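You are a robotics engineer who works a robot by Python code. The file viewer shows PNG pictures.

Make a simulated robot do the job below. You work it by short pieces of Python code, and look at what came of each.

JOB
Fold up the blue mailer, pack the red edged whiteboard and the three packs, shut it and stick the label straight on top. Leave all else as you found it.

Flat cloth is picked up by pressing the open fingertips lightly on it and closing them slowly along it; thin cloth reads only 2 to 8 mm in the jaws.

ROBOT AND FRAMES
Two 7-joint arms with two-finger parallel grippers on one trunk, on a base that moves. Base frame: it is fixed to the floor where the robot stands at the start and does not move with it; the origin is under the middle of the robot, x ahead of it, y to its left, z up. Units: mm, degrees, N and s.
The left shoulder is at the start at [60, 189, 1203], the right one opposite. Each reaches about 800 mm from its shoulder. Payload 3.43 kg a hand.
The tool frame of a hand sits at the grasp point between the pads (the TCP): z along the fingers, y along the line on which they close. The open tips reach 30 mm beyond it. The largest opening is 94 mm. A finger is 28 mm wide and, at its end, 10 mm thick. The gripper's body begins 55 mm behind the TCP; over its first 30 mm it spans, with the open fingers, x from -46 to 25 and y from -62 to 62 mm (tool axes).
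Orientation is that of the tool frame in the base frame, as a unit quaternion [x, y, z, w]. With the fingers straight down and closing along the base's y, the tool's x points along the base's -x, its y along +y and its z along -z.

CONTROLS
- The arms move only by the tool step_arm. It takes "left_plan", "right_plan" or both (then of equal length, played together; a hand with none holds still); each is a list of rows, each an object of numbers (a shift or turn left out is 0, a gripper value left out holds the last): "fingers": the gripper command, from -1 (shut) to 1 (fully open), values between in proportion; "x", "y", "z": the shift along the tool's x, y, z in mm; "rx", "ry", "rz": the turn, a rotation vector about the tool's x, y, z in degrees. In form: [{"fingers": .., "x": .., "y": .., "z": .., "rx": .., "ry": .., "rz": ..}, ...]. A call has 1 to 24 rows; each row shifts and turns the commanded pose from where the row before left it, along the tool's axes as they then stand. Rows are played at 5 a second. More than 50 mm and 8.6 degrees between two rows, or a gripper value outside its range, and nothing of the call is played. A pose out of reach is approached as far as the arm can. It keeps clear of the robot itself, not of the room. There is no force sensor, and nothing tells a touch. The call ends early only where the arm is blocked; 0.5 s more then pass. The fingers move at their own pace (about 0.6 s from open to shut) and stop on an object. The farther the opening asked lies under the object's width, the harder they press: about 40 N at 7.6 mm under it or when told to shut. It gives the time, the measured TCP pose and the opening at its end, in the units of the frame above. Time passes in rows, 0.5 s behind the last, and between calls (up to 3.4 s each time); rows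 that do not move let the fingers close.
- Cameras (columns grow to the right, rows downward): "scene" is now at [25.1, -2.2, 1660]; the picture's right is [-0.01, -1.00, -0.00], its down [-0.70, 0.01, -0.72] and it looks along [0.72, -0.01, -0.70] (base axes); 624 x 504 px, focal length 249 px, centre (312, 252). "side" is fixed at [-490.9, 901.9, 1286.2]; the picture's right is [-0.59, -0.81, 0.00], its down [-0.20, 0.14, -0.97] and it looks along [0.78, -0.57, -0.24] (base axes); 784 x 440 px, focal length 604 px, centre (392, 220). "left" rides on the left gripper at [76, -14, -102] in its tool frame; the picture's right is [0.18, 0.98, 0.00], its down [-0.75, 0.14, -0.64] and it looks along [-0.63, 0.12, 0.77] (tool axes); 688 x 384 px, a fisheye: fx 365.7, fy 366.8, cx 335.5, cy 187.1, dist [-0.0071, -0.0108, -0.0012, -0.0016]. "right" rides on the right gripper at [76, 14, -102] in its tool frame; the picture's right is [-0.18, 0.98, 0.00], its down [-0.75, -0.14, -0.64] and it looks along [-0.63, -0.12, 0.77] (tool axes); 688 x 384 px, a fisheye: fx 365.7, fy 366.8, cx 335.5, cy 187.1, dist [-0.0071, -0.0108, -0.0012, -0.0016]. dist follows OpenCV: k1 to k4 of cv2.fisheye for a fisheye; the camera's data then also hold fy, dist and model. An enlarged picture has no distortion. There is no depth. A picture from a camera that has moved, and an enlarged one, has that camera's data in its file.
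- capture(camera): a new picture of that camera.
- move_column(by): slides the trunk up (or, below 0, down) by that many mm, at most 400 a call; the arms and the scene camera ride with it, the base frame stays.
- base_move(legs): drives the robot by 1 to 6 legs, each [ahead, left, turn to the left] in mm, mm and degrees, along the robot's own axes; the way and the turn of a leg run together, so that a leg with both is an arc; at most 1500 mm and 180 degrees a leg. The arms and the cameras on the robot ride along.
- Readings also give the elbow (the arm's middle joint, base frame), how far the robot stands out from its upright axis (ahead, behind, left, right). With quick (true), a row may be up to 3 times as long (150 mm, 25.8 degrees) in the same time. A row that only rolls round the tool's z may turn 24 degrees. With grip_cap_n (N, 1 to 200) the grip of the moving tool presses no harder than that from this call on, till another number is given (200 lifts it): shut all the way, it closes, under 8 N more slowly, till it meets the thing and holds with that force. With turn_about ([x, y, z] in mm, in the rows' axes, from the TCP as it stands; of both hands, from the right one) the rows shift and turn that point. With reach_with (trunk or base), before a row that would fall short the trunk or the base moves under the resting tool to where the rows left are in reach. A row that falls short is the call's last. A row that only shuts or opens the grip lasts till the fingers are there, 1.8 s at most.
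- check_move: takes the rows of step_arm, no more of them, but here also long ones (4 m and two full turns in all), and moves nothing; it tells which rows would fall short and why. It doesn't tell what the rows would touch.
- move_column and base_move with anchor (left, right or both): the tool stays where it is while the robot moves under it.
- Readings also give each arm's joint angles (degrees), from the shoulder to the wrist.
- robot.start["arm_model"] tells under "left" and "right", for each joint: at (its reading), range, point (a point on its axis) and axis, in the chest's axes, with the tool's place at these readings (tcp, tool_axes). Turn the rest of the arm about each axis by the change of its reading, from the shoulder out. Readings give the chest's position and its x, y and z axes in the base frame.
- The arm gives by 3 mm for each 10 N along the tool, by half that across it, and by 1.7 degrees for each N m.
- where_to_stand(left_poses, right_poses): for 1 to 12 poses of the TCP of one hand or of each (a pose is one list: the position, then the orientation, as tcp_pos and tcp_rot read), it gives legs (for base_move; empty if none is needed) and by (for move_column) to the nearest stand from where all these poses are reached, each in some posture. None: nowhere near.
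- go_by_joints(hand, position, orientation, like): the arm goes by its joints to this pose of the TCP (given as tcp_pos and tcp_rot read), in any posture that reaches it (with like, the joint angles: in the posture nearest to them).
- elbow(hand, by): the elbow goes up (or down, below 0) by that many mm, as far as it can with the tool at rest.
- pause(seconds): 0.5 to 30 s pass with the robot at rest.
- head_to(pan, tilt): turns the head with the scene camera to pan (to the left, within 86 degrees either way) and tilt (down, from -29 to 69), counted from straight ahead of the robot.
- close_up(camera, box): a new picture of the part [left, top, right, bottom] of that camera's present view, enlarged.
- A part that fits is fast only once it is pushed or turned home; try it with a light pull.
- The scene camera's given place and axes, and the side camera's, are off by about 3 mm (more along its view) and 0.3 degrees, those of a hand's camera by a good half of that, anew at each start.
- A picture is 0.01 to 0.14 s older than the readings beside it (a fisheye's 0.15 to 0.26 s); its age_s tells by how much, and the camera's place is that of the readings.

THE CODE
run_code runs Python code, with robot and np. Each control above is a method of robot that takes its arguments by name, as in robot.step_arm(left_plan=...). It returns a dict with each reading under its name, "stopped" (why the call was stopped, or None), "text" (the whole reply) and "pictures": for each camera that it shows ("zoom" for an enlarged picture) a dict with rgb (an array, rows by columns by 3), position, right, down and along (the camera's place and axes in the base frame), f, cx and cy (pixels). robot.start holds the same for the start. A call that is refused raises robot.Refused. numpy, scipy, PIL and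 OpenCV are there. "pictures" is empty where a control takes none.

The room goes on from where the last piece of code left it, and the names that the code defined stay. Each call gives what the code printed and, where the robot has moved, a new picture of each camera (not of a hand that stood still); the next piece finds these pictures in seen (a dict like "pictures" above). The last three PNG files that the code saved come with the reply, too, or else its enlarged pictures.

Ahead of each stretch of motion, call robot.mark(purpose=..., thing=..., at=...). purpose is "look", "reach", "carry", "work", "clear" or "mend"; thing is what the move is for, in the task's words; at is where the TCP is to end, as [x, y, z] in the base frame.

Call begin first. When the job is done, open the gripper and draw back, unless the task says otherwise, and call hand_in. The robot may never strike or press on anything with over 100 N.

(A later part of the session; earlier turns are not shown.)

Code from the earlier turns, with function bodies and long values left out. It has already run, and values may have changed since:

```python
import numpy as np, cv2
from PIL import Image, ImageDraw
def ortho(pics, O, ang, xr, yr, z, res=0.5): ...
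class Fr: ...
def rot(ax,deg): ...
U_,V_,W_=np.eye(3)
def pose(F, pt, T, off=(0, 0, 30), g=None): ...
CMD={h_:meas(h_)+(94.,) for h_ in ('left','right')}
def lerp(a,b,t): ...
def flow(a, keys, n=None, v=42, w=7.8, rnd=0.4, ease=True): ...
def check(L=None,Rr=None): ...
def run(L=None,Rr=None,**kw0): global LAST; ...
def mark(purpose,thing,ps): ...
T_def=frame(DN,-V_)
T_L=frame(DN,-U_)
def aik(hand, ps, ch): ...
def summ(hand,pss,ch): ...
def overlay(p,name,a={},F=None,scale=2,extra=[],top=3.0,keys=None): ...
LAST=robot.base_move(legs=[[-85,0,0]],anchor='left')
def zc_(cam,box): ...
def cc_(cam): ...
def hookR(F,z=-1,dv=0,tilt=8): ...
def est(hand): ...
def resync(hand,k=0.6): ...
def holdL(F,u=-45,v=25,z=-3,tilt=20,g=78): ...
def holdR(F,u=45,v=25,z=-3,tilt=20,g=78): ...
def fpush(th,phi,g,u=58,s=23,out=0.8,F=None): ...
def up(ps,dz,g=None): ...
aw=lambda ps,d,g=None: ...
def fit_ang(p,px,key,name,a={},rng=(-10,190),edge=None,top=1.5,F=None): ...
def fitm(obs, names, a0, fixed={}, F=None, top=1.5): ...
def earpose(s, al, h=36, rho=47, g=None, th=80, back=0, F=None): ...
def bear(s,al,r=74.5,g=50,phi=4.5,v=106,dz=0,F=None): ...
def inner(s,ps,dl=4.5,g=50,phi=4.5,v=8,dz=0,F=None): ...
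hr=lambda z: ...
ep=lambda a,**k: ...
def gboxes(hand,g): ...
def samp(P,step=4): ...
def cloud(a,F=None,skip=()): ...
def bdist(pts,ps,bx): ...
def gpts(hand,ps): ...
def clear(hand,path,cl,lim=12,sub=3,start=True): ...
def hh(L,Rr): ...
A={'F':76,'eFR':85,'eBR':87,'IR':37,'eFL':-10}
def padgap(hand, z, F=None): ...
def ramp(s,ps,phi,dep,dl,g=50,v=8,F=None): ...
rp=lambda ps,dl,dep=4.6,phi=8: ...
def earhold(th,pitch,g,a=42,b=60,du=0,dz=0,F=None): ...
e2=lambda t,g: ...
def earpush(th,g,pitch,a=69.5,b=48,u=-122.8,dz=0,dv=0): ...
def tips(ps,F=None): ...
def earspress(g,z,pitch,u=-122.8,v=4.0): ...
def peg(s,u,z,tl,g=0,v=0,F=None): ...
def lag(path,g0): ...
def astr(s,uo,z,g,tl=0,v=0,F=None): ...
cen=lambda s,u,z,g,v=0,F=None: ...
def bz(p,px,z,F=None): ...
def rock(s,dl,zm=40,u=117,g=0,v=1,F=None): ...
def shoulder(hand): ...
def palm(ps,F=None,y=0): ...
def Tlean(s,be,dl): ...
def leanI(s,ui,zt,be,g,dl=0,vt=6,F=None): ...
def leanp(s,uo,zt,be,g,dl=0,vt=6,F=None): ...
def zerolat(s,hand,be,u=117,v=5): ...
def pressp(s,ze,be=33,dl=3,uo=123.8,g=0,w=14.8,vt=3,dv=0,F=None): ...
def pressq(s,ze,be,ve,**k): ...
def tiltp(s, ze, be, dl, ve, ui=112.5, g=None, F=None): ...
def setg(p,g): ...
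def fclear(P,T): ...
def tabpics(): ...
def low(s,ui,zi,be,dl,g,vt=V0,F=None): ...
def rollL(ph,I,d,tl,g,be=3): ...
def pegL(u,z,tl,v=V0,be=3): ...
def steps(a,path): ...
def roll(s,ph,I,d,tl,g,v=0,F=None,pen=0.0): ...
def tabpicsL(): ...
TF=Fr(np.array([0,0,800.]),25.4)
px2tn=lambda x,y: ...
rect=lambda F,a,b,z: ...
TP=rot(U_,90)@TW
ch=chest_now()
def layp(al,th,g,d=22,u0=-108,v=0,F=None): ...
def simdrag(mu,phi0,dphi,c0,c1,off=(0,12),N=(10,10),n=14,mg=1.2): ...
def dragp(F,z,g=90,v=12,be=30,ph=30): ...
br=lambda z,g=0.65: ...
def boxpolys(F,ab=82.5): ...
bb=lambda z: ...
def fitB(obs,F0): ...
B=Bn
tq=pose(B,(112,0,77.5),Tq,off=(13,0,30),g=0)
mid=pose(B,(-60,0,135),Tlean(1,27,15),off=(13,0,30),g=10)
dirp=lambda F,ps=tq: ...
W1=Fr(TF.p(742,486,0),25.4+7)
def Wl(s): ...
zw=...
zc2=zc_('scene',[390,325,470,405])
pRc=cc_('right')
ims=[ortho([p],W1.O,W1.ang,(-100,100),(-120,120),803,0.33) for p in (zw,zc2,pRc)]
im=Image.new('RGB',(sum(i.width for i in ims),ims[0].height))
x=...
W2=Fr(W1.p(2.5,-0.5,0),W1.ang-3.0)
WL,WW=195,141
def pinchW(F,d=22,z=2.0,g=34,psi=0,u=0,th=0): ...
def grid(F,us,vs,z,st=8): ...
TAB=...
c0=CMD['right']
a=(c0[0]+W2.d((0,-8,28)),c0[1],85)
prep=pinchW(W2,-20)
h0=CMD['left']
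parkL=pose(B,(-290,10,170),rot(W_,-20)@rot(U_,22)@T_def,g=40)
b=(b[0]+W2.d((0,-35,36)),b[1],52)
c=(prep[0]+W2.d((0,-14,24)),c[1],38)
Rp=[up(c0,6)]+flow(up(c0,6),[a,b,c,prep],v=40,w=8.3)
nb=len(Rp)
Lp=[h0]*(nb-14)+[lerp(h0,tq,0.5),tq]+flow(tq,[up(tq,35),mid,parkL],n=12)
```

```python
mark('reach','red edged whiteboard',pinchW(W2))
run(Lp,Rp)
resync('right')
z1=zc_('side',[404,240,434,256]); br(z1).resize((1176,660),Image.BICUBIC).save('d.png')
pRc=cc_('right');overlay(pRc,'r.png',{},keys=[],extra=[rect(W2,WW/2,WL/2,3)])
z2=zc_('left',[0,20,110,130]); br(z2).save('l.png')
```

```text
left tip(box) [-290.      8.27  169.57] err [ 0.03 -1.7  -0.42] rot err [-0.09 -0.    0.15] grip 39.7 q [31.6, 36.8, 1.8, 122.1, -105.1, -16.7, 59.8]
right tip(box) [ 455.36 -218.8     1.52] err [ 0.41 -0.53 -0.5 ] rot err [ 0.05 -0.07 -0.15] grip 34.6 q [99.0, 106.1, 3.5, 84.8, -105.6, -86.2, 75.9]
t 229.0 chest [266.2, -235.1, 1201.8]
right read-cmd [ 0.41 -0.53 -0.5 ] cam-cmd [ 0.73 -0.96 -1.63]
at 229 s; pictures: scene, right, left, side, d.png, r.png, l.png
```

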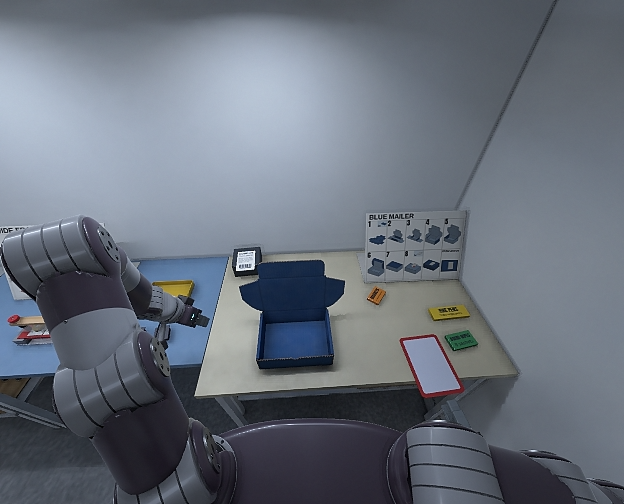

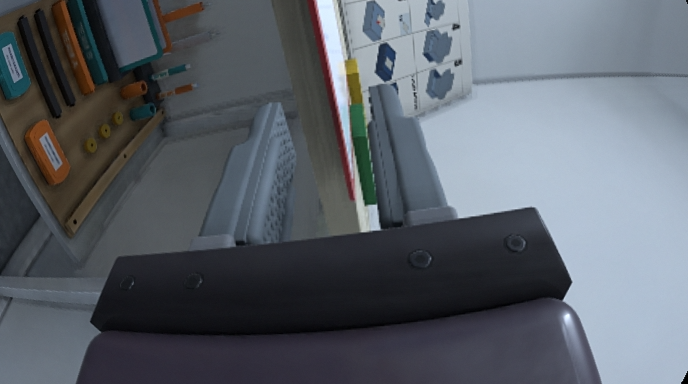

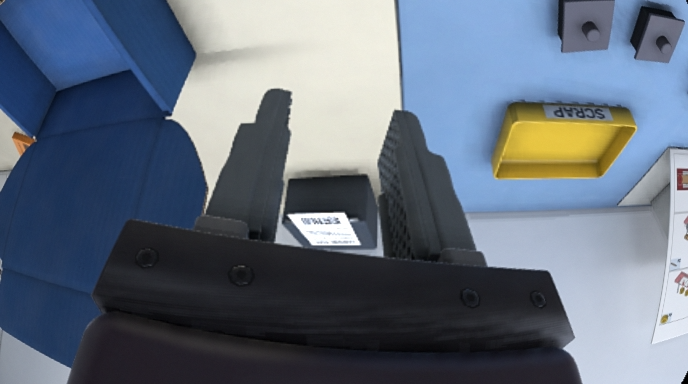

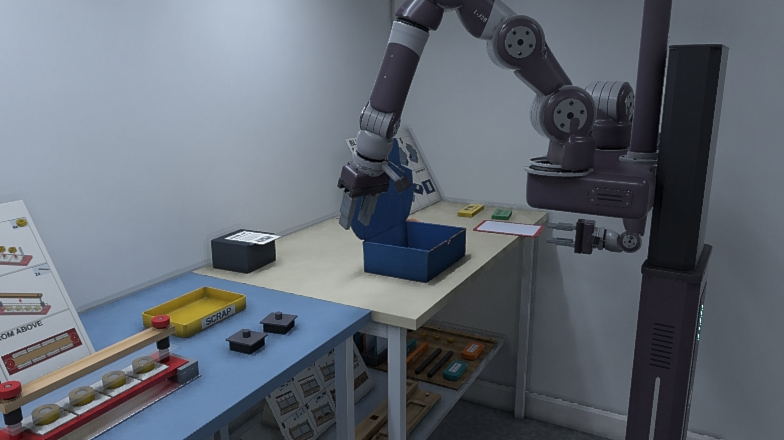

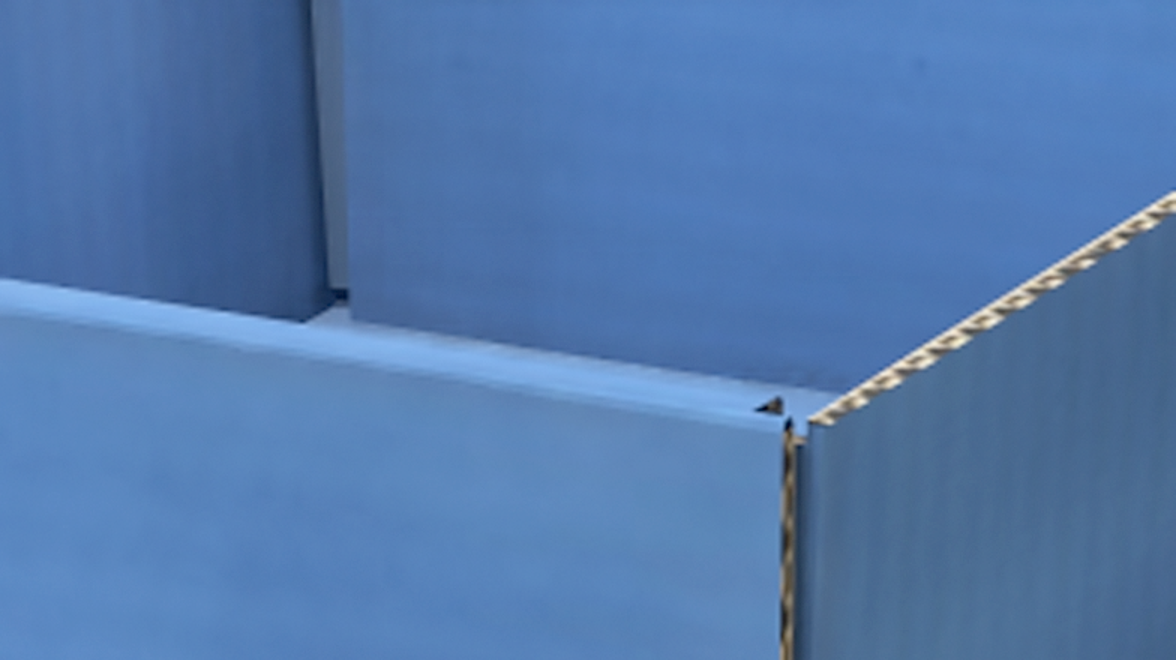

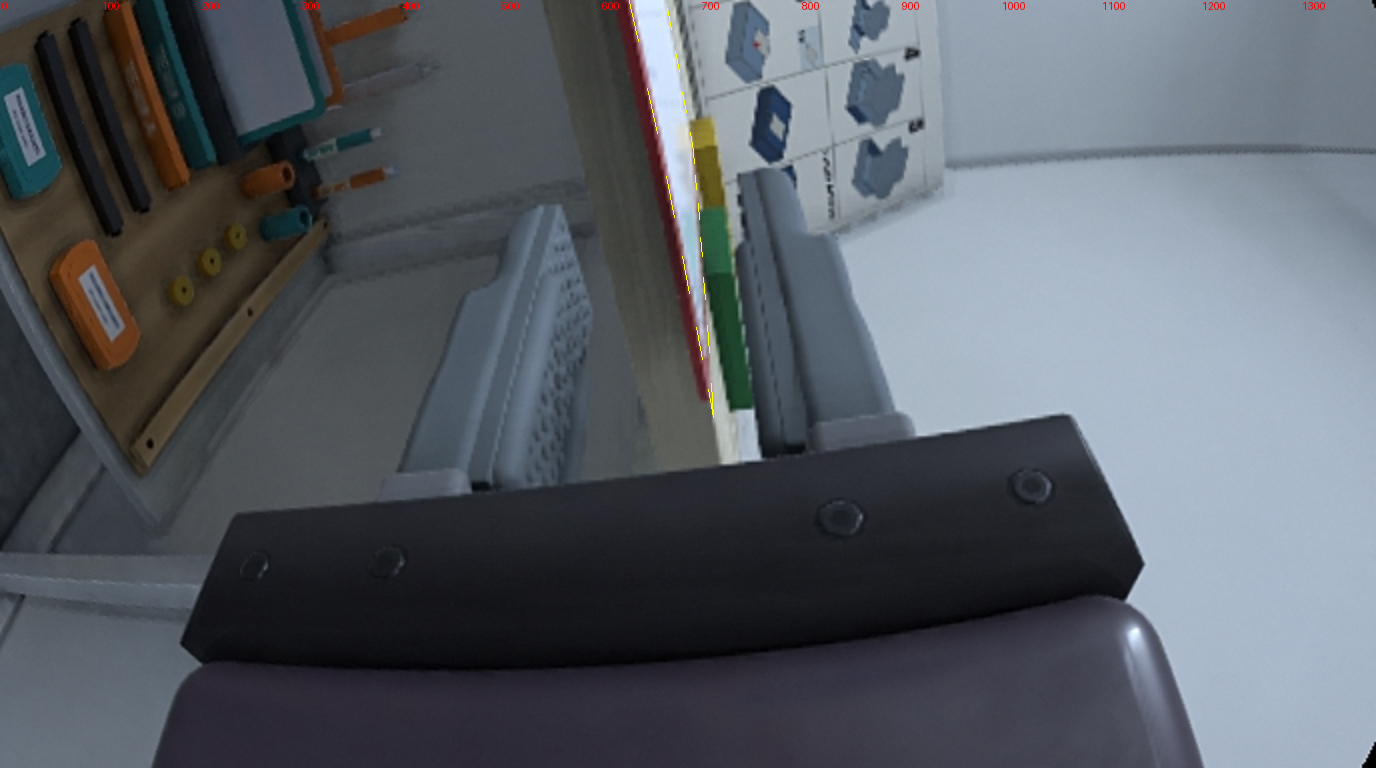

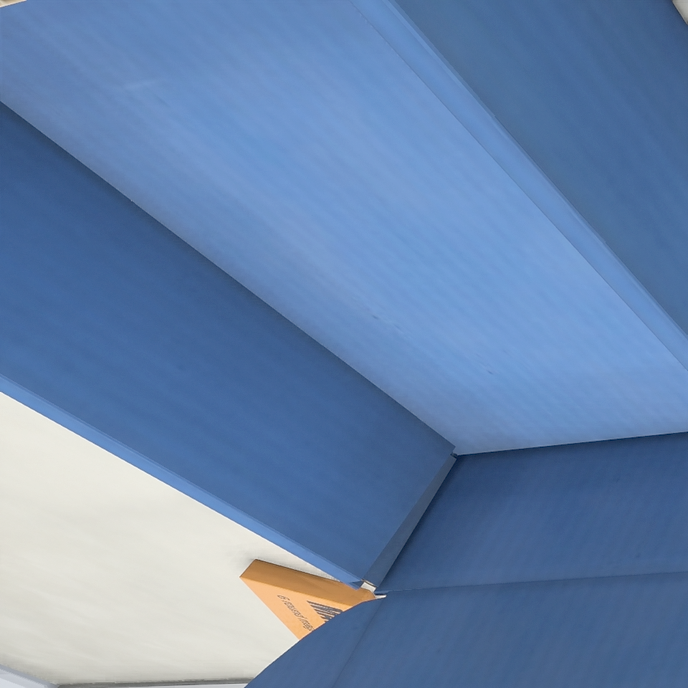

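```python
zS=zc_('scene',[235,255,375,385]);zD=zc_('side',[345,205,480,300])
zK=zc_('scene',[395,295,495,405]);zM=zc_('scene',[350,270,402,322]);zKs=zc_('side',[435,190,555,250])
overlay(bb(zS),'s.png',A,top=1.5,keys=['Lid','T','fR','fL'],extra=boxpolys(B,84))
ims=[ortho([p],TF.O,25.4,(780,1000),(490,720),814,0.3) for p in (zK,zKs)]+[ortho([zM],TF.O,25.4,(570,730),(660,890),814,0.3)]
im=Image.new('RGB',(sum(i.width for i in ims),ims[0].height));x=0
for i in ims: im.paste(i,(x,0));print(x);x+=i.width
im.save('a.png')
ortho([zK],W2.O,W2.ang,(-100,100),(-120,120),803,0.33).save('b.png')
```

```text
0
734
1468
at 229 s; pictures: s.png, b.png
```

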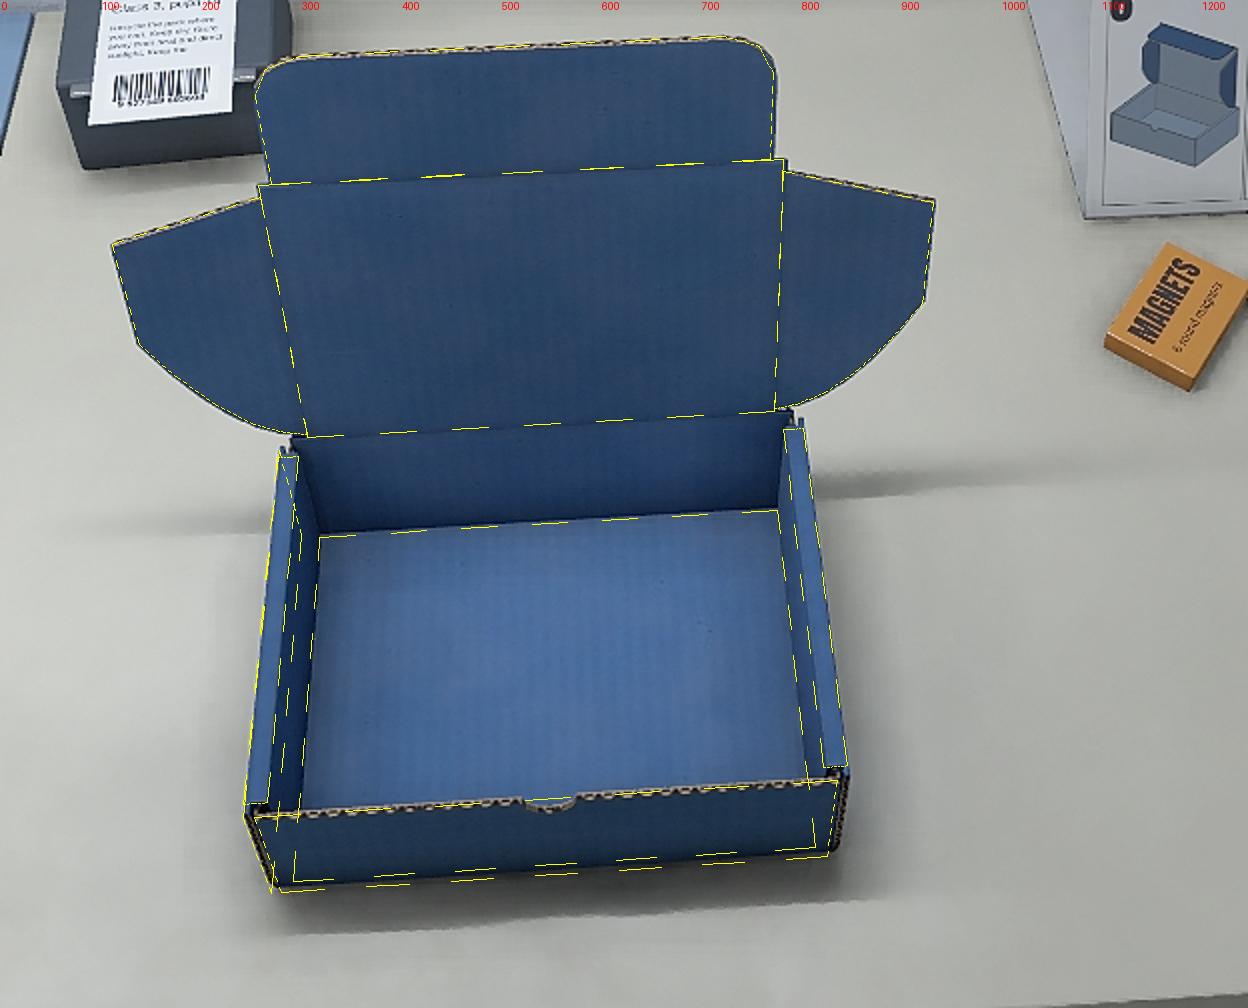

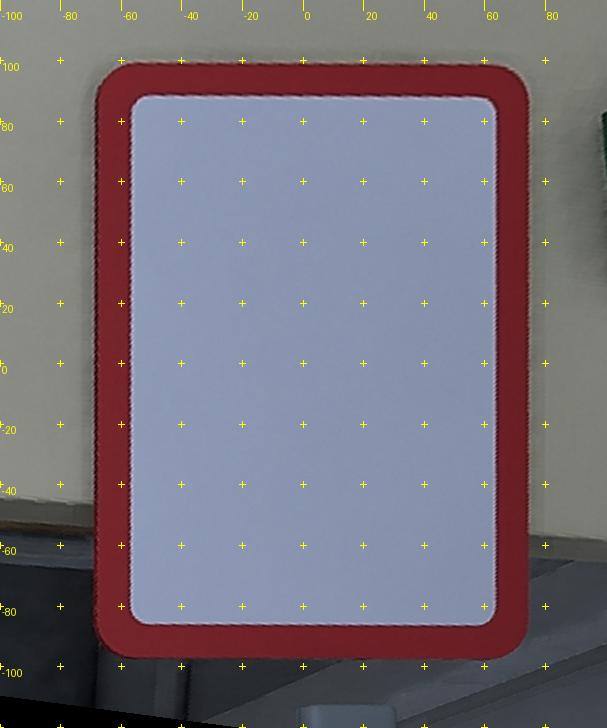

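```python
im.save('packs.png')
z=zc_('side',[525,212,585,256]);overlay(z,'w.png',{},keys=[],extra=[rect(W2,WW/2,WL/2,3)]+[(lambda ps:np.array([ps[0]+ps[1]@np.array(q) for q in [(-13,17.3,30),(13,17.3,30),(13,17.3,-55),(-13,17.3,-55)]]))(CMD['right'])])
```

```text
at 229 s; pictures: w.png
```

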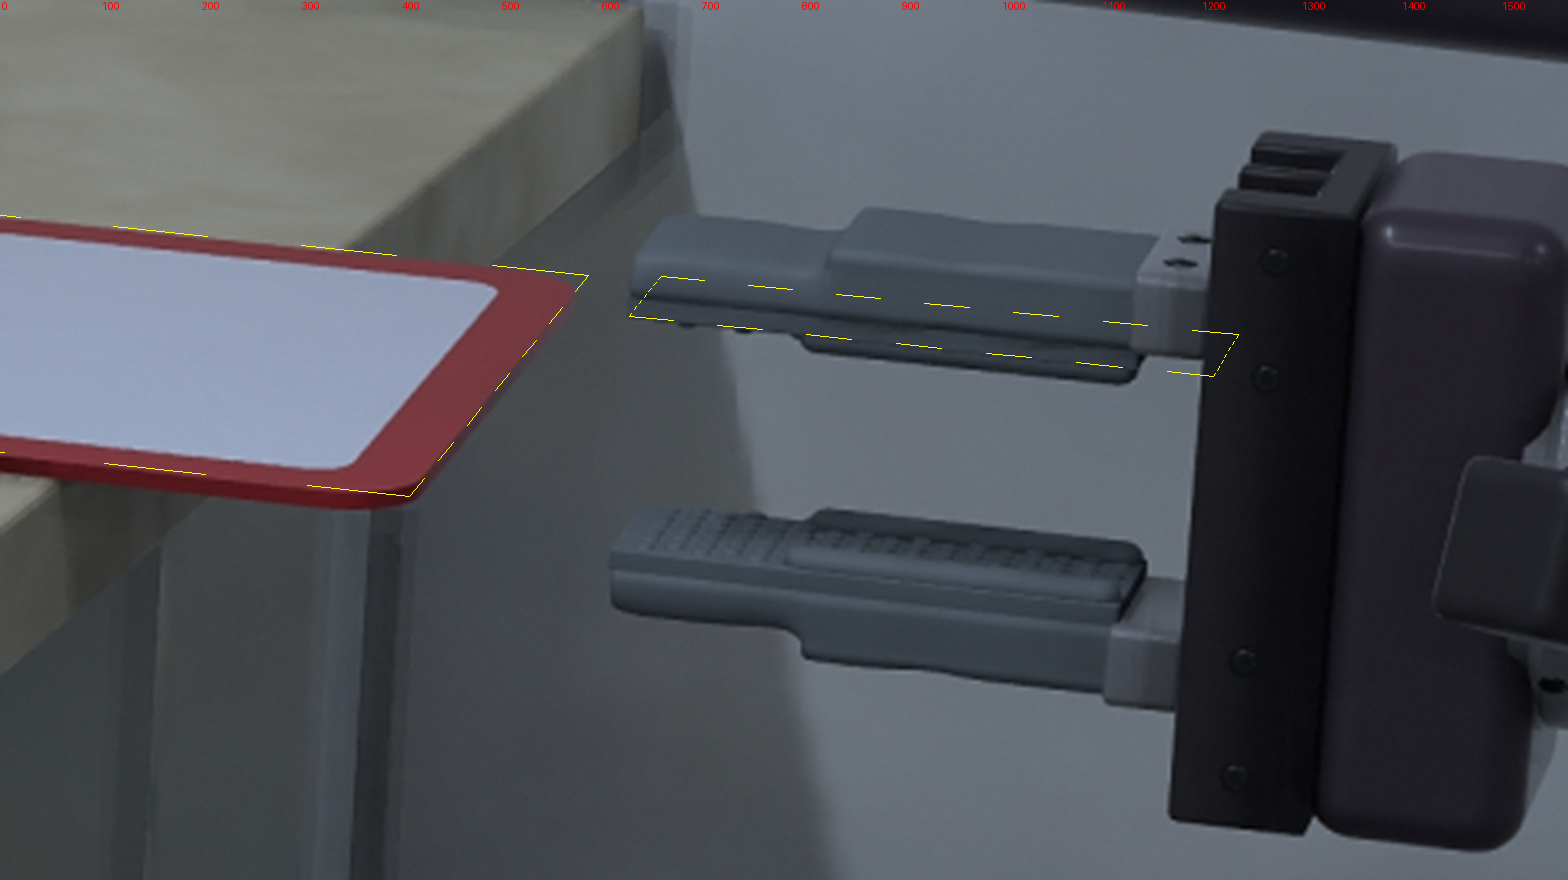

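```python
from scipy.spatial import cKDTree
W2=Fr(W2.p(1.2,0.3,0),W2.ang)
pw=pinchW(W2,z=1.5)
def layp(al,th,g,d=22,u0=-106,v=0,be=0,F=None):
    F=F or B;a_=np.radians(al)
    E1=np.array([u0+WL*np.cos(a_),v,3+WL*np.sin(a_)])
    T=rot(V_,90-th)@T_def@rot(V_,be)
    return pose(F,E1,T,off=(0,-max(g,3)/2,30-d),g=g)
print(B.M.T@layp(10,80,80,be=20)[1])
bl=np.array([(x,0,z) for x in np.arange(-70.5,70.6,4.7) for z in np.arange(8,8+WL+.1,5)])  # board in tool frame
def objclear(path,pts,cl,sub=3):
    tr={k:cKDTree(v) for k,v in cl.items()};res={}
    for i in range(len(path)-1):
        for t in np.linspace(0,1,sub+1)[1:]:
            ps=lerp(path[i],path[i+1],t);P=ps[0]+pts@ps[1].T
            for k in tr:
                d=tr[k].query(P)[0].min()-3
                if d<25 and d<res.get(k,(1e9,))[0]: res[k]=(round(d,1),i)
    print('object near',res)
def hb(u,v,z,yaw,pit): return pose(B,(u,v,z),rot(W_,yaw)@rot(U_,-pit)@TP,off=(0,0,8),g=0)
p0=setg(pw,0)
K=[up(p0,35),hb(405,-150,125,42,8),hb(235,-35,175,80,18),aw(layp(24,24,0),(14,0,80)),aw(layp(24,24,0),(2,0,14))]
carry=flow(p0,K,v=36,w=7.5)
print(len(carry),steps(p0,carry));cl=cloud(A);objclear(carry,bl,cl);clear('right',carry,cl,start=False)
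reachp=flow(CMD['right'],[pw],n=4)
t_=check(None,reachp+carry)
for p in carry[::4]+carry[-1:]:
    s=aik('right',p,ch);s=s[s[:,5]<0];print(len(s),s[0].round(0),s[-1].round(0))
im.resize((im.width*3//4,im.height*3//4),Image.LANCZOS).save('a2.png')
```

```text
[[ 0.06 -0.98 -0.16]
 [-0.94  0.   -0.34]
 [ 0.34  0.17 -0.93]]
19 [(19, 0.0), (29, 5.0), (21, 7.3), (21, 7.3), (21, 7.3), (24, 7.3), (28, 7.3), (33, 7.3), (35, 6.7), (35, 6.5), (35, 6.5), (35, 5.7), (35, 4.6), (35, 3.4), (35, 2.7), (35, 2.7), (33, 1.9), (35, 0.1), (16, 0.0)]
object near {'SR': (np.float64(24.4), 8), 'Lid': (np.float64(17.8), 16), 'F': (np.float64(9.8), 15), 'B': (np.float64(11.7), 17), 'IL': (np.float64(6.4), 17), 'eFL': (np.float64(9.9), 17), 'eBL': (np.float64(9.9), 17), 'fL': (np.float64(24.7), 15), 'SL': (np.float64(12.9), 17), 'base': (np.float64(13.9), 17)}
right near: {}
CHECK: every row is in reach
14 [ 88.  74.  87.   8. -96. -91. 100.] [ 88.  97.  15.  84. -95. -88.  74.]
14 [  76.   48.   91.   24. -111.  -91.  106.] [  76.   82.    7.   99. -109.  -82.   82.]
15 [  53.   32.   91.   31. -117.  -89.  113.] [  53.   84.  -22.  118. -115.  -78.   89.]
14 [  26.   28.   91.   22. -117.  -87.  125.] [  26.   61.   10.   97. -114.  -76.  102.]
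17 [   5.   35.   93.    8. -113.  -79.  135.] [   5.   78.  -19.  108. -104.  -69.  105.]
15 [   4.   48.   87.    5. -111.  -76.  131.] [   4.   76.    1.   91. -102.  -68.  103.]
at 229 s; pictures: scene, side, a2.png
```

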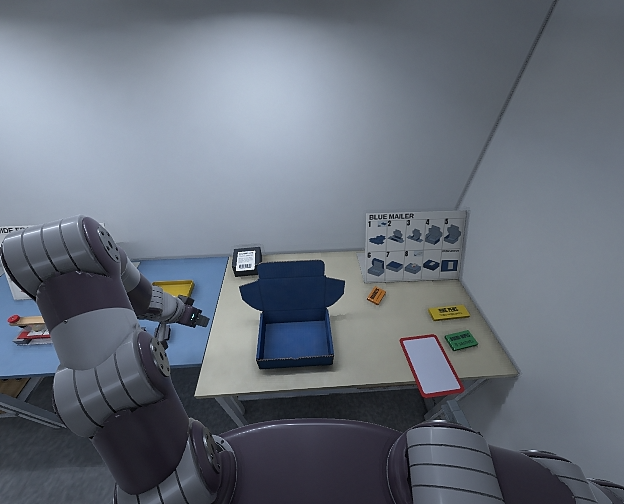

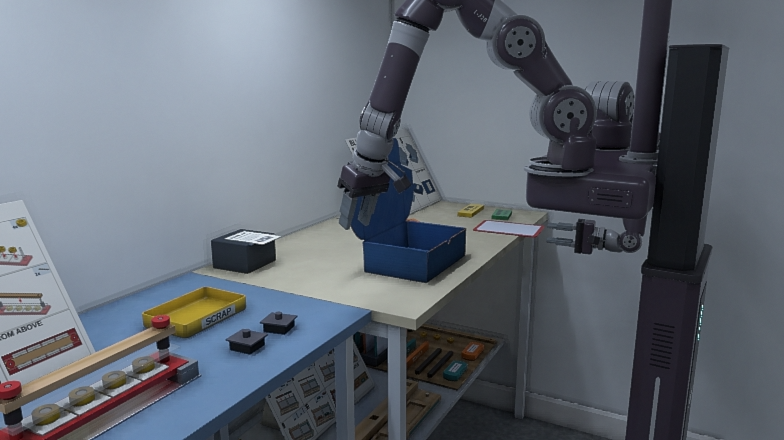

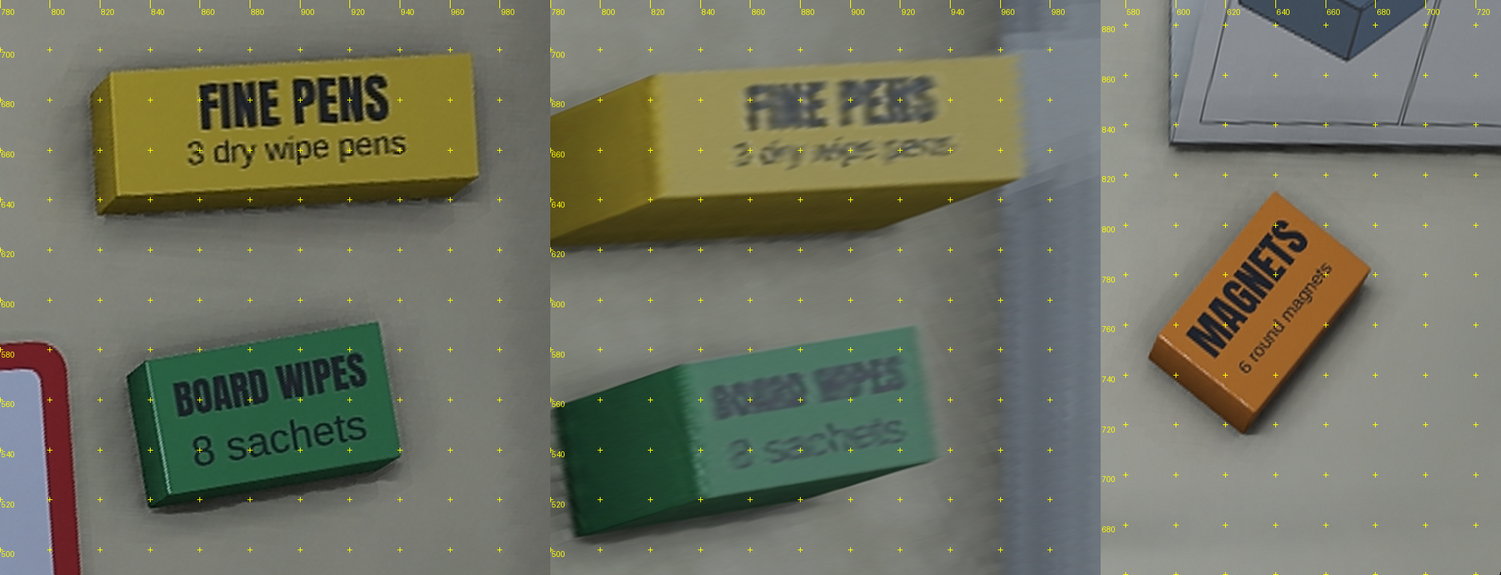

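```python
PK={'pens':(Fr(TF.p(897,670,0),25.4+3.05),144.5,49,14),'wipes':(Fr(TF.p(888,556,0),25.4+9.6),94.6,54.2,13),'mag':(Fr(TF.p(635,768.5,0),25.4+50.9),74.3,49.3,14.5)}
reachp=flow(CMD['right'],[setg(pw,24)],n=4)
ok=run(None,reachp+[setg(pw,24),p0,p0])
w=LAST['right_grip_width'];print(w)
if ok and 0.8<w<6:
    mark('carry','red edged whiteboard',layp(24,24,0))
    run(None,carry)
    zS=zc_('scene',[235,255,375,385]);zD=zc_('side',[345,190,500,300])
    def wbpoly(ps): return ps[0]+np.array([(-70.5,1.5,8),(70.5,1.5,8),(70.5,1.5,8+WL),(-70.5,1.5,8+WL)])@ps[1].T
    overlay(bb(zS),'s.png',A,keys=[],extra=boxpolys(B,84)[:4]+[wbpoly(CMD['right'])])
    overlay(bb(cc_('right')),'r.png',A,keys=[],extra=boxpolys(B,84)[:4]+[wbpoly(CMD['right'])])
    overlay(bb(zD),'d.png',A,keys=[],extra=boxpolys(B,84)[:4]+[wbpoly(CMD['right'])])
```

```text
left tip(box) [-290.      8.49  169.47] err [ 0.02 -1.47 -0.52] rot err [-0.09 -0.    0.15] grip 39.7 q [31.6, 36.8, 1.8, 122.1, -105.1, -16.7, 59.7]
right tip(box) [ 454.76 -176.9     1.24] err [ 1.58 -0.91 -0.3 ] rot err [ 0.07  0.05 -0.04] grip 2.0 q [89.5, 105.7, 4.5, 85.4, -96.6, -88.3, 74.5]
t 230.9 chest [266.3, -234.9, 1201.9]
2.0
left tip(box) [-291.45    9.74  169.67] err [-1.48 -0.21 -0.32] rot err [-0.13 -0.11  0.13] grip 39.7 q [31.8, 36.5, 1.8, 122.3, -105.0, -16.8, 59.5]
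right tip(box) [51.01  1.29 88.06] err [-2.53  1.29 -0.44] rot err [ 0.23 -0.5   0.1 ] grip 2.0 q [3.3, 75.3, 1.1, 92.9, -101.3, -67.3, 101.1]
t 235.2 chest [266.7, -232.4, 1201.1]
at 235 s; pictures: scene, right, side, s.png, r.png, d.png
```

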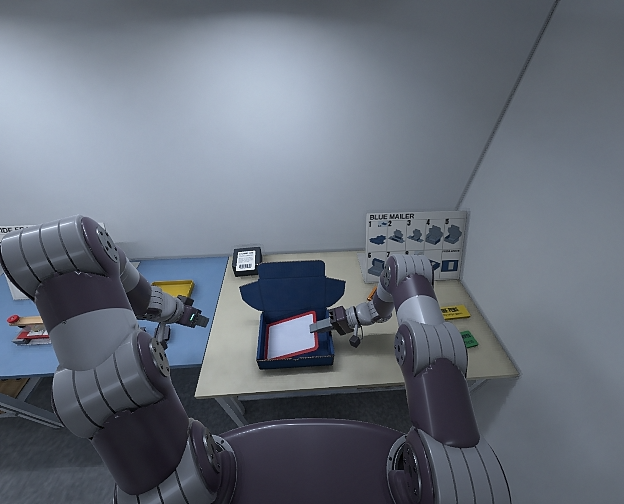

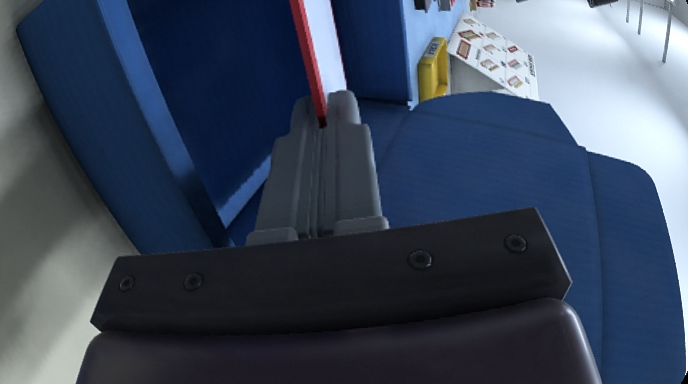

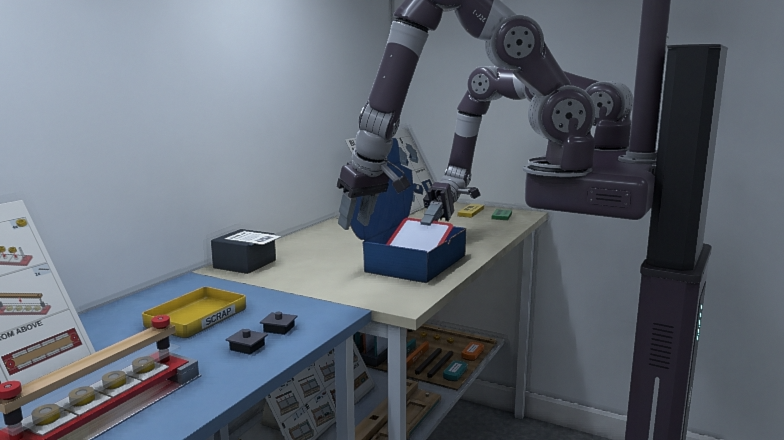

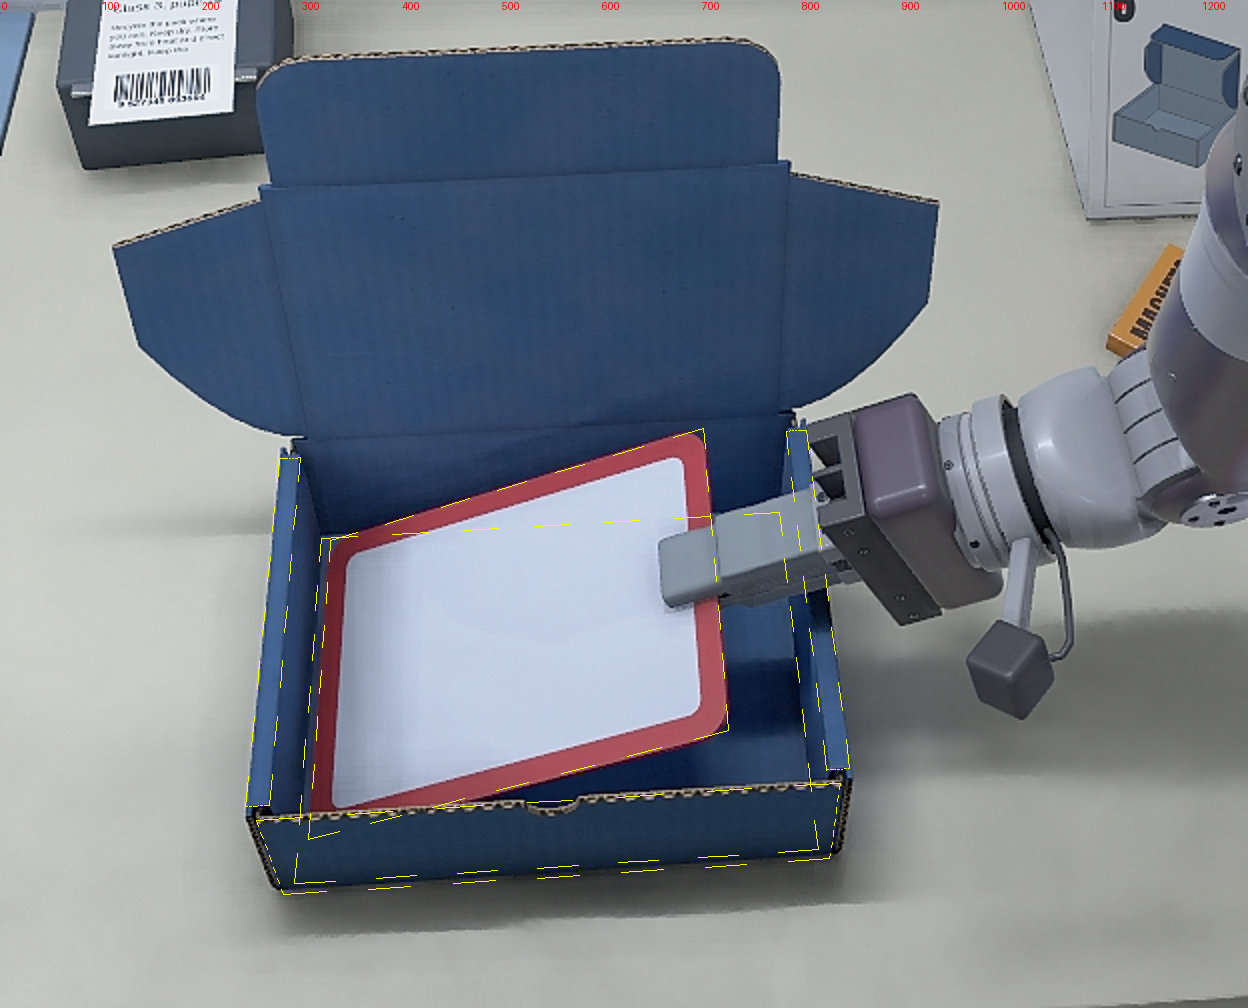

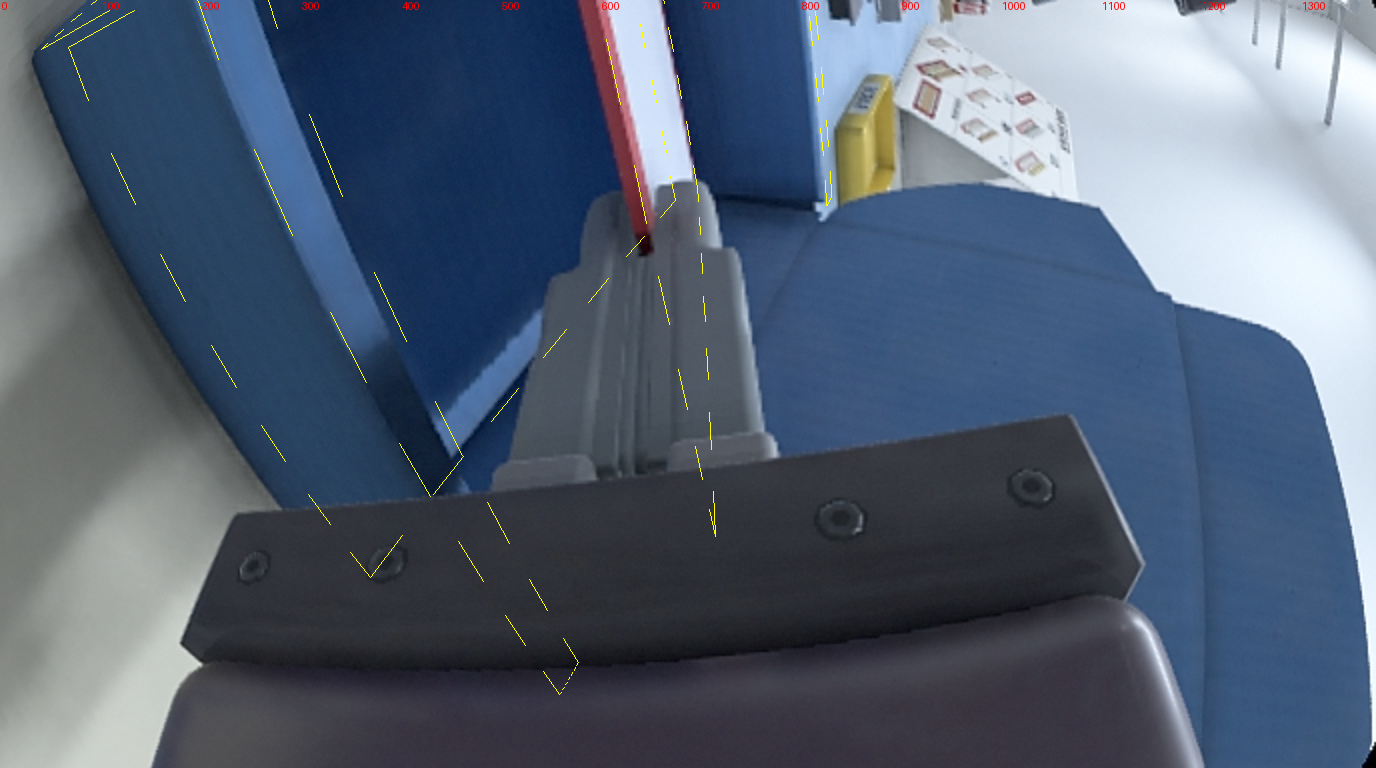

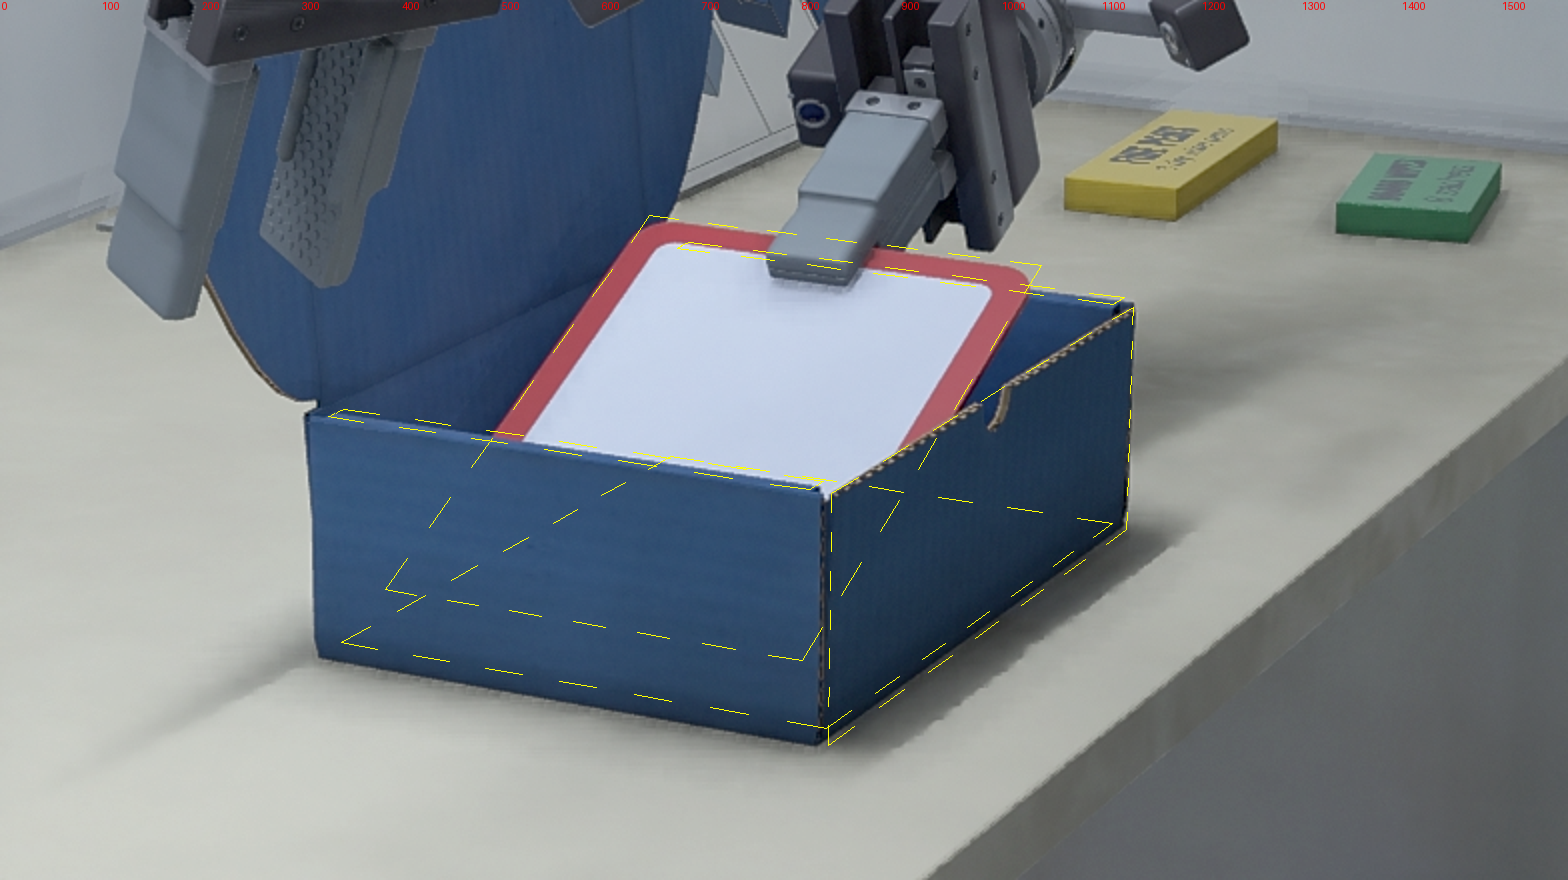

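```python
resync('right')
wallR=B.p(np.array([(u,v,z) for u in (112.5,122) for v in np.arange(-80,80.1,2) for z in (60,70,74,77)],float))
def wclr(ps): return min(bdist(wallR,ps,bx) for bx in gboxes('right',ps[2]).values())
ths=[27,34,42,50,57.5,65,72,78,83,87];bes=[0,0,1,3,6,9,12,15,17,19];gs=[14,26,38,50,62,74,84,88,88,88]
lower=[];alp=24
for th,be,g in zip(ths,bes,gs):
    u0=-107 if th<70 else {72:-107.5,78:-107.5,83:-105,87:-101.5}[th]
    al=alp
    while al>9.2 and wclr(layp(al-0.1,th,g,u0=u0,be=be))>4.5: al-=0.1
    ps=layp(al,th,g,u0=u0,be=be);lower.append(ps);alp=al
    tl=min(B.inv(ps[0]+ps[1]@np.array([x,y,30.]))[2] for x in(-13,13) for y in(-g/2,-g/2-10))
    a_=np.radians(al);ut=[B.inv(ps[0]+ps[1]@np.array([x,g/2,30.])) for x in(-13,13)];uc=min((q[2]-3)*np.cos(a_)-(q[0]-u0)*np.sin(a_)-3 for q in ut)
    print(th,round(al,1),'E1z',round(3+WL*np.sin(a_)),'wall',round(wclr(ps),1),'tip z',round(tl,1),'upper clr',round(uc,1))
down=[aw(layp(24,24,0),(0.5,0,6)),aw(layp(24,24,0),(0,0,1.5))]
print(steps(CMD['right'],down+lower));clear('right',lower,cloud(A),start=False)
for p in lower[::3]:
    s=aik('right',p,ch);s=s[s[:,5]<0];print(len(s),s[0].round(0),s[-1].round(0))
def packp(F,z,ln,g,u=0,v=0): return pose(F,(u,v,z+13*np.sin(np.radians(abs(ln)))),rot(V_,-ln)@T_L,off=(0,0,30),g=g)
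for k,(F,L_,W__,H_) in PK.items():
    for ln in (0,8,14,20):
        out=[]
        for z in (2.5,50):
            s=aik('right',packp(F,z,ln,70),ch);s=s[s[:,5]>0] if len(s) else s;out.append((len(s),s[-1].round(0)) if len(s) else None)
        print(k,ln,out)
```

```text
right read-cmd [-2.53  1.29 -0.44] cam-cmd [0.06 1.01 0.24]
27 22.9 E1z 79 wall 4.8 tip z 60.0 upper clr 9.4
34 21.6 E1z 75 wall 4.5 tip z 54.2 upper clr 17.7
42 20.3 E1z 71 wall 4.8 tip z 48.4 upper clr 24.1
50 18.8 E1z 66 wall 4.6 tip z 42.1 upper clr 28.0
57.5 17.3 E1z 61 wall 4.5 tip z 36.0 upper clr 29.4
65 15.6 E1z 55 wall 4.6 tip z 29.7 upper clr 27.1
72 13.2 E1z 48 wall 4.6 tip z 21.4 upper clr 19.8
78 10.4 E1z 38 wall 4.5 tip z 12.0 upper clr 7.8
83 9.2 E1z 34 wall 4.6 tip z 8.3 upper clr -2.3
87 9.2 E1z 34 wall 4.2 tip z 8.7 upper clr -8.9
[(8, 0.2), (5, 0.0), (2, 3.0), (3, 7.0), (5, 8.1), (6, 8.2), (7, 8.1), (9, 8.1), (12, 7.6), (13, 6.7), (8, 5.4), (4, 4.5)]
right near: {('fin-', 'SR'): (6.7, 0), ('fin-', 'IR'): (3.4, 0), ('fin-', 'eBR'): (7.9, 8), ('wrist', 'T'): (-10.9, 8), ('fin-', 'eFR'): (8.7, 8), ('tip-', 'base'): (5.5, 8), ('wrist', 'Lid'): (-7.4, 8), ('wrist', 'fR'): (1.5, 7), ('body', 'IR'): (7.5, 7), ('body', 'eBR'): (11.2, 7), ('tip-', 'IR'): (11.0, 8), ('tip+', 'base'): (10.9, 8)}
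15 [   2.   49.   87.    4. -112.  -73.  132.] [   2.   75.    4.   89. -102.  -65.  103.]
15 [  -6.   35.   92.    7. -131.  -59.  151.] [  -6.   59.   15.   88. -112.  -44.  120.]
4 [ -17.   51.   40.   55. -151.  -46.  170.] [ -17.   63.   11.   77. -148.  -41.  165.]
Traceback (most recent call last):
  File "code150", line 17, in <module>
    s=aik('right',p,ch);s=s[s[:,5]<0];print(len(s),s[0].round(0),s[-1].round(0))
                                                   ~^^^
IndexError: index 0 is out of bounds for axis 0 with size 0
at 235 s; pictures: none, as the robot has not moved
```

```python
def layp(al,th,g,d=22,u0=-106,v=0,be=0,F=None):
    F=F or B;a_=np.radians(al)
    E1=np.array([u0+WL*np.cos(a_),v,3+WL*np.sin(a_)])
    T=rot(V_,90-th)@T_def@rot(V_,-be)
    return pose(F,E1,T,off=(0,-max(g,3)/2,30-d),g=g)
ths=[27,34,42,50,57.5,65,72,78,83,87];bes=[0,1,3,5.5,9,12.5,16,19,21,22];gs=[14,26,38,50,62,74,84,88,88,88]
lower=[];alp=24
for th,be,g in zip(ths,bes,gs):
    u0=-106.5 if th<70 else {72:-107,78:-107,83:-105,87:-101.5}[th]
    al=alp
    while al>9.6 and wclr(layp(al-0.1,th,g,u0=u0,be=be))>5: al-=0.1
    ps=layp(al,th,g,u0=u0,be=be);lower.append(ps);alp=al
    tl=min(B.inv(ps[0]+ps[1]@np.array([x,y,30.]))[2] for x in(-13,13) for y in(-g/2,-g/2-10))
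    print(th,round(al,1),'E1z',round(3+WL*np.sin(np.radians(al))),'wall',round(wclr(ps),1),'tip z',round(tl,1))
print(steps(CMD['right'],down+lower));clear('right',lower,cloud(A),start=False)
for p in lower[::3]:
    s=aik('right',p,ch);s=s[s[:,5]<0];print(len(s),s[0].round(0),s[-1].round(0))
def packp(F,z,ln,g,u=0,v=0): return pose(F,(u,v,z+13*np.sin(np.radians(abs(ln)))),rot(V_,-ln)@T_L,off=(0,0,30),g=g)
for k,(F,L_,W__,H_) in PK.items():
    for ln in (0,8,14,20):
        out=[]
        for z in (2.5,50):
            s=aik('right',packp(F,z,ln,70),ch);s=s[s[:,5]>0] if len(s) else s;out.append((len(s),s[-1].round(0)) if len(s) else None)
        print(k,ln,out)
```

```text
27 23.1 E1z 80 wall 5.2 tip z 60.6
34 21.9 E1z 76 wall 5.2 tip z 55.0
42 20.5 E1z 71 wall 5.1 tip z 48.7
50 19.1 E1z 67 wall 5.1 tip z 42.6
57.5 17.7 E1z 62 wall 5.1 tip z 36.9
65 16.0 E1z 57 wall 5.0 tip z 30.5
72 13.8 E1z 50 wall 5.2 tip z 22.9
78 11.2 E1z 41 wall 5.1 tip z 14.3
83 9.7 E1z 36 wall 5.1 tip z 9.6
87 9.7 E1z 36 wall 4.6 tip z 10.1
[(8, 0.2), (5, 0.0), (2, 3.0), (3, 7.1), (4, 8.2), (6, 8.4), (7, 8.3), (9, 8.3), (11, 7.8), (13, 6.7), (9, 5.4), (4, 4.1)]
right near: {('fin-', 'SR'): (7.2, 0), ('fin-', 'IR'): (4.0, 0), ('fin-', 'eFR'): (8.4, 8), ('fin-', 'eBR'): (9.4, 8), ('tip-', 'base'): (6.8, 8), ('body', 'IR'): (6.9, 7), ('tip-', 'IR'): (11.3, 8)}
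15 [   3.   49.   87.    4. -112.  -73.  132.] [   3.   75.    4.   89. -102.  -65.  103.]
16 [  -7.   25.   94.   23. -120.  -47.  139.] [ -7.  75. -20. 115. -90. -39.  99.]
14 [ -21.   17.   94.   35. -138.  -17.  162.] [-21.  56.  11. 105. -42. -17.  63.]
14 [ -30.   23.   93.   32.  147.  -13. -122.] [-30.  60.  10. 104.  26. -16.   1.]
pens 0 [None, None]
pens 8 [None, None]
pens 14 [None, None]
pens 20 [None, (2, array([ 29.,  85.,   4.,  30., -21.,  50.,  67.]))]
wipes 0 [(7, array([ 42.,  92., -21.,  67.,  -0.,  42.,  36.])), (5, array([42., 73.,  2., 61., -0., 44., 36.]))]
wipes 8 [(10, array([ 39.,  73.,  10.,  62., -10.,  30.,  46.])), (11, array([39., 66.,  9., 68., -9., 32., 45.]))]
wipes 14 [(13, array([ 38.,  86., -22.,  86., -25.,  21.,  62.])), (12, array([ 38.,  61.,  13.,  72., -22.,  25.,  58.]))]
wipes 20 [(13, array([ 36.,  73.,   2.,  79., -51.,  17.,  89.])), (15, array([ 36.,  74., -15.,  93., -46.,  18.,  84.]))]
mag 0 [None, None]
mag 8 [None, (3, array([  7.,  92., -16.,  46.,  -5.,  51.,  32.]))]
mag 14 [(7, array([  5.,  87.,   2.,  42., -11.,  39.,  39.])), (9, array([  5.,  91., -24.,  63., -11.,  39.,  39.]))]
mag 20 [(10, array([  4.,  92., -18.,  64., -23.,  27.,  51.])), (10, array([  4.,  74.,   4.,  58., -22.,  29.,  50.]))]
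at 235 s; pictures: none, as the robot has not moved
```

```python
path=down+lag(lower,0)+[lower[-1]]
t_=check(None,path)
if 'every row is in reach' in t_:
    mark('carry','red edged whiteboard',lower[-1])
    run(None,path)
    zS=zc_('scene',[235,255,375,385]);overlay(bb(zS),'s.png',A,keys=[],extra=boxpolys(B,84)[:4])
```

```text
CHECK: every row is in reach
left tip(box) [-291.85    9.82  169.37] err [-1.88 -0.13 -0.62] rot err [-0.13 -0.11  0.13] grip 39.7 q [31.7, 36.5, 1.8, 122.3, -105.1, -16.7, 59.6]
right tip(box) [46.04  7.69 18.01] err [ 0.29 -0.52  0.23] rot err [-0.07 -0.12  0.07] grip 88.2 q [-30.2, 53.6, 22.7, 96.9, 27.3, -15.9, -0.5]
t 238.6 chest [265.8, -233.0, 1201.6]
at 239 s; pictures: scene, right, side, s.png
```

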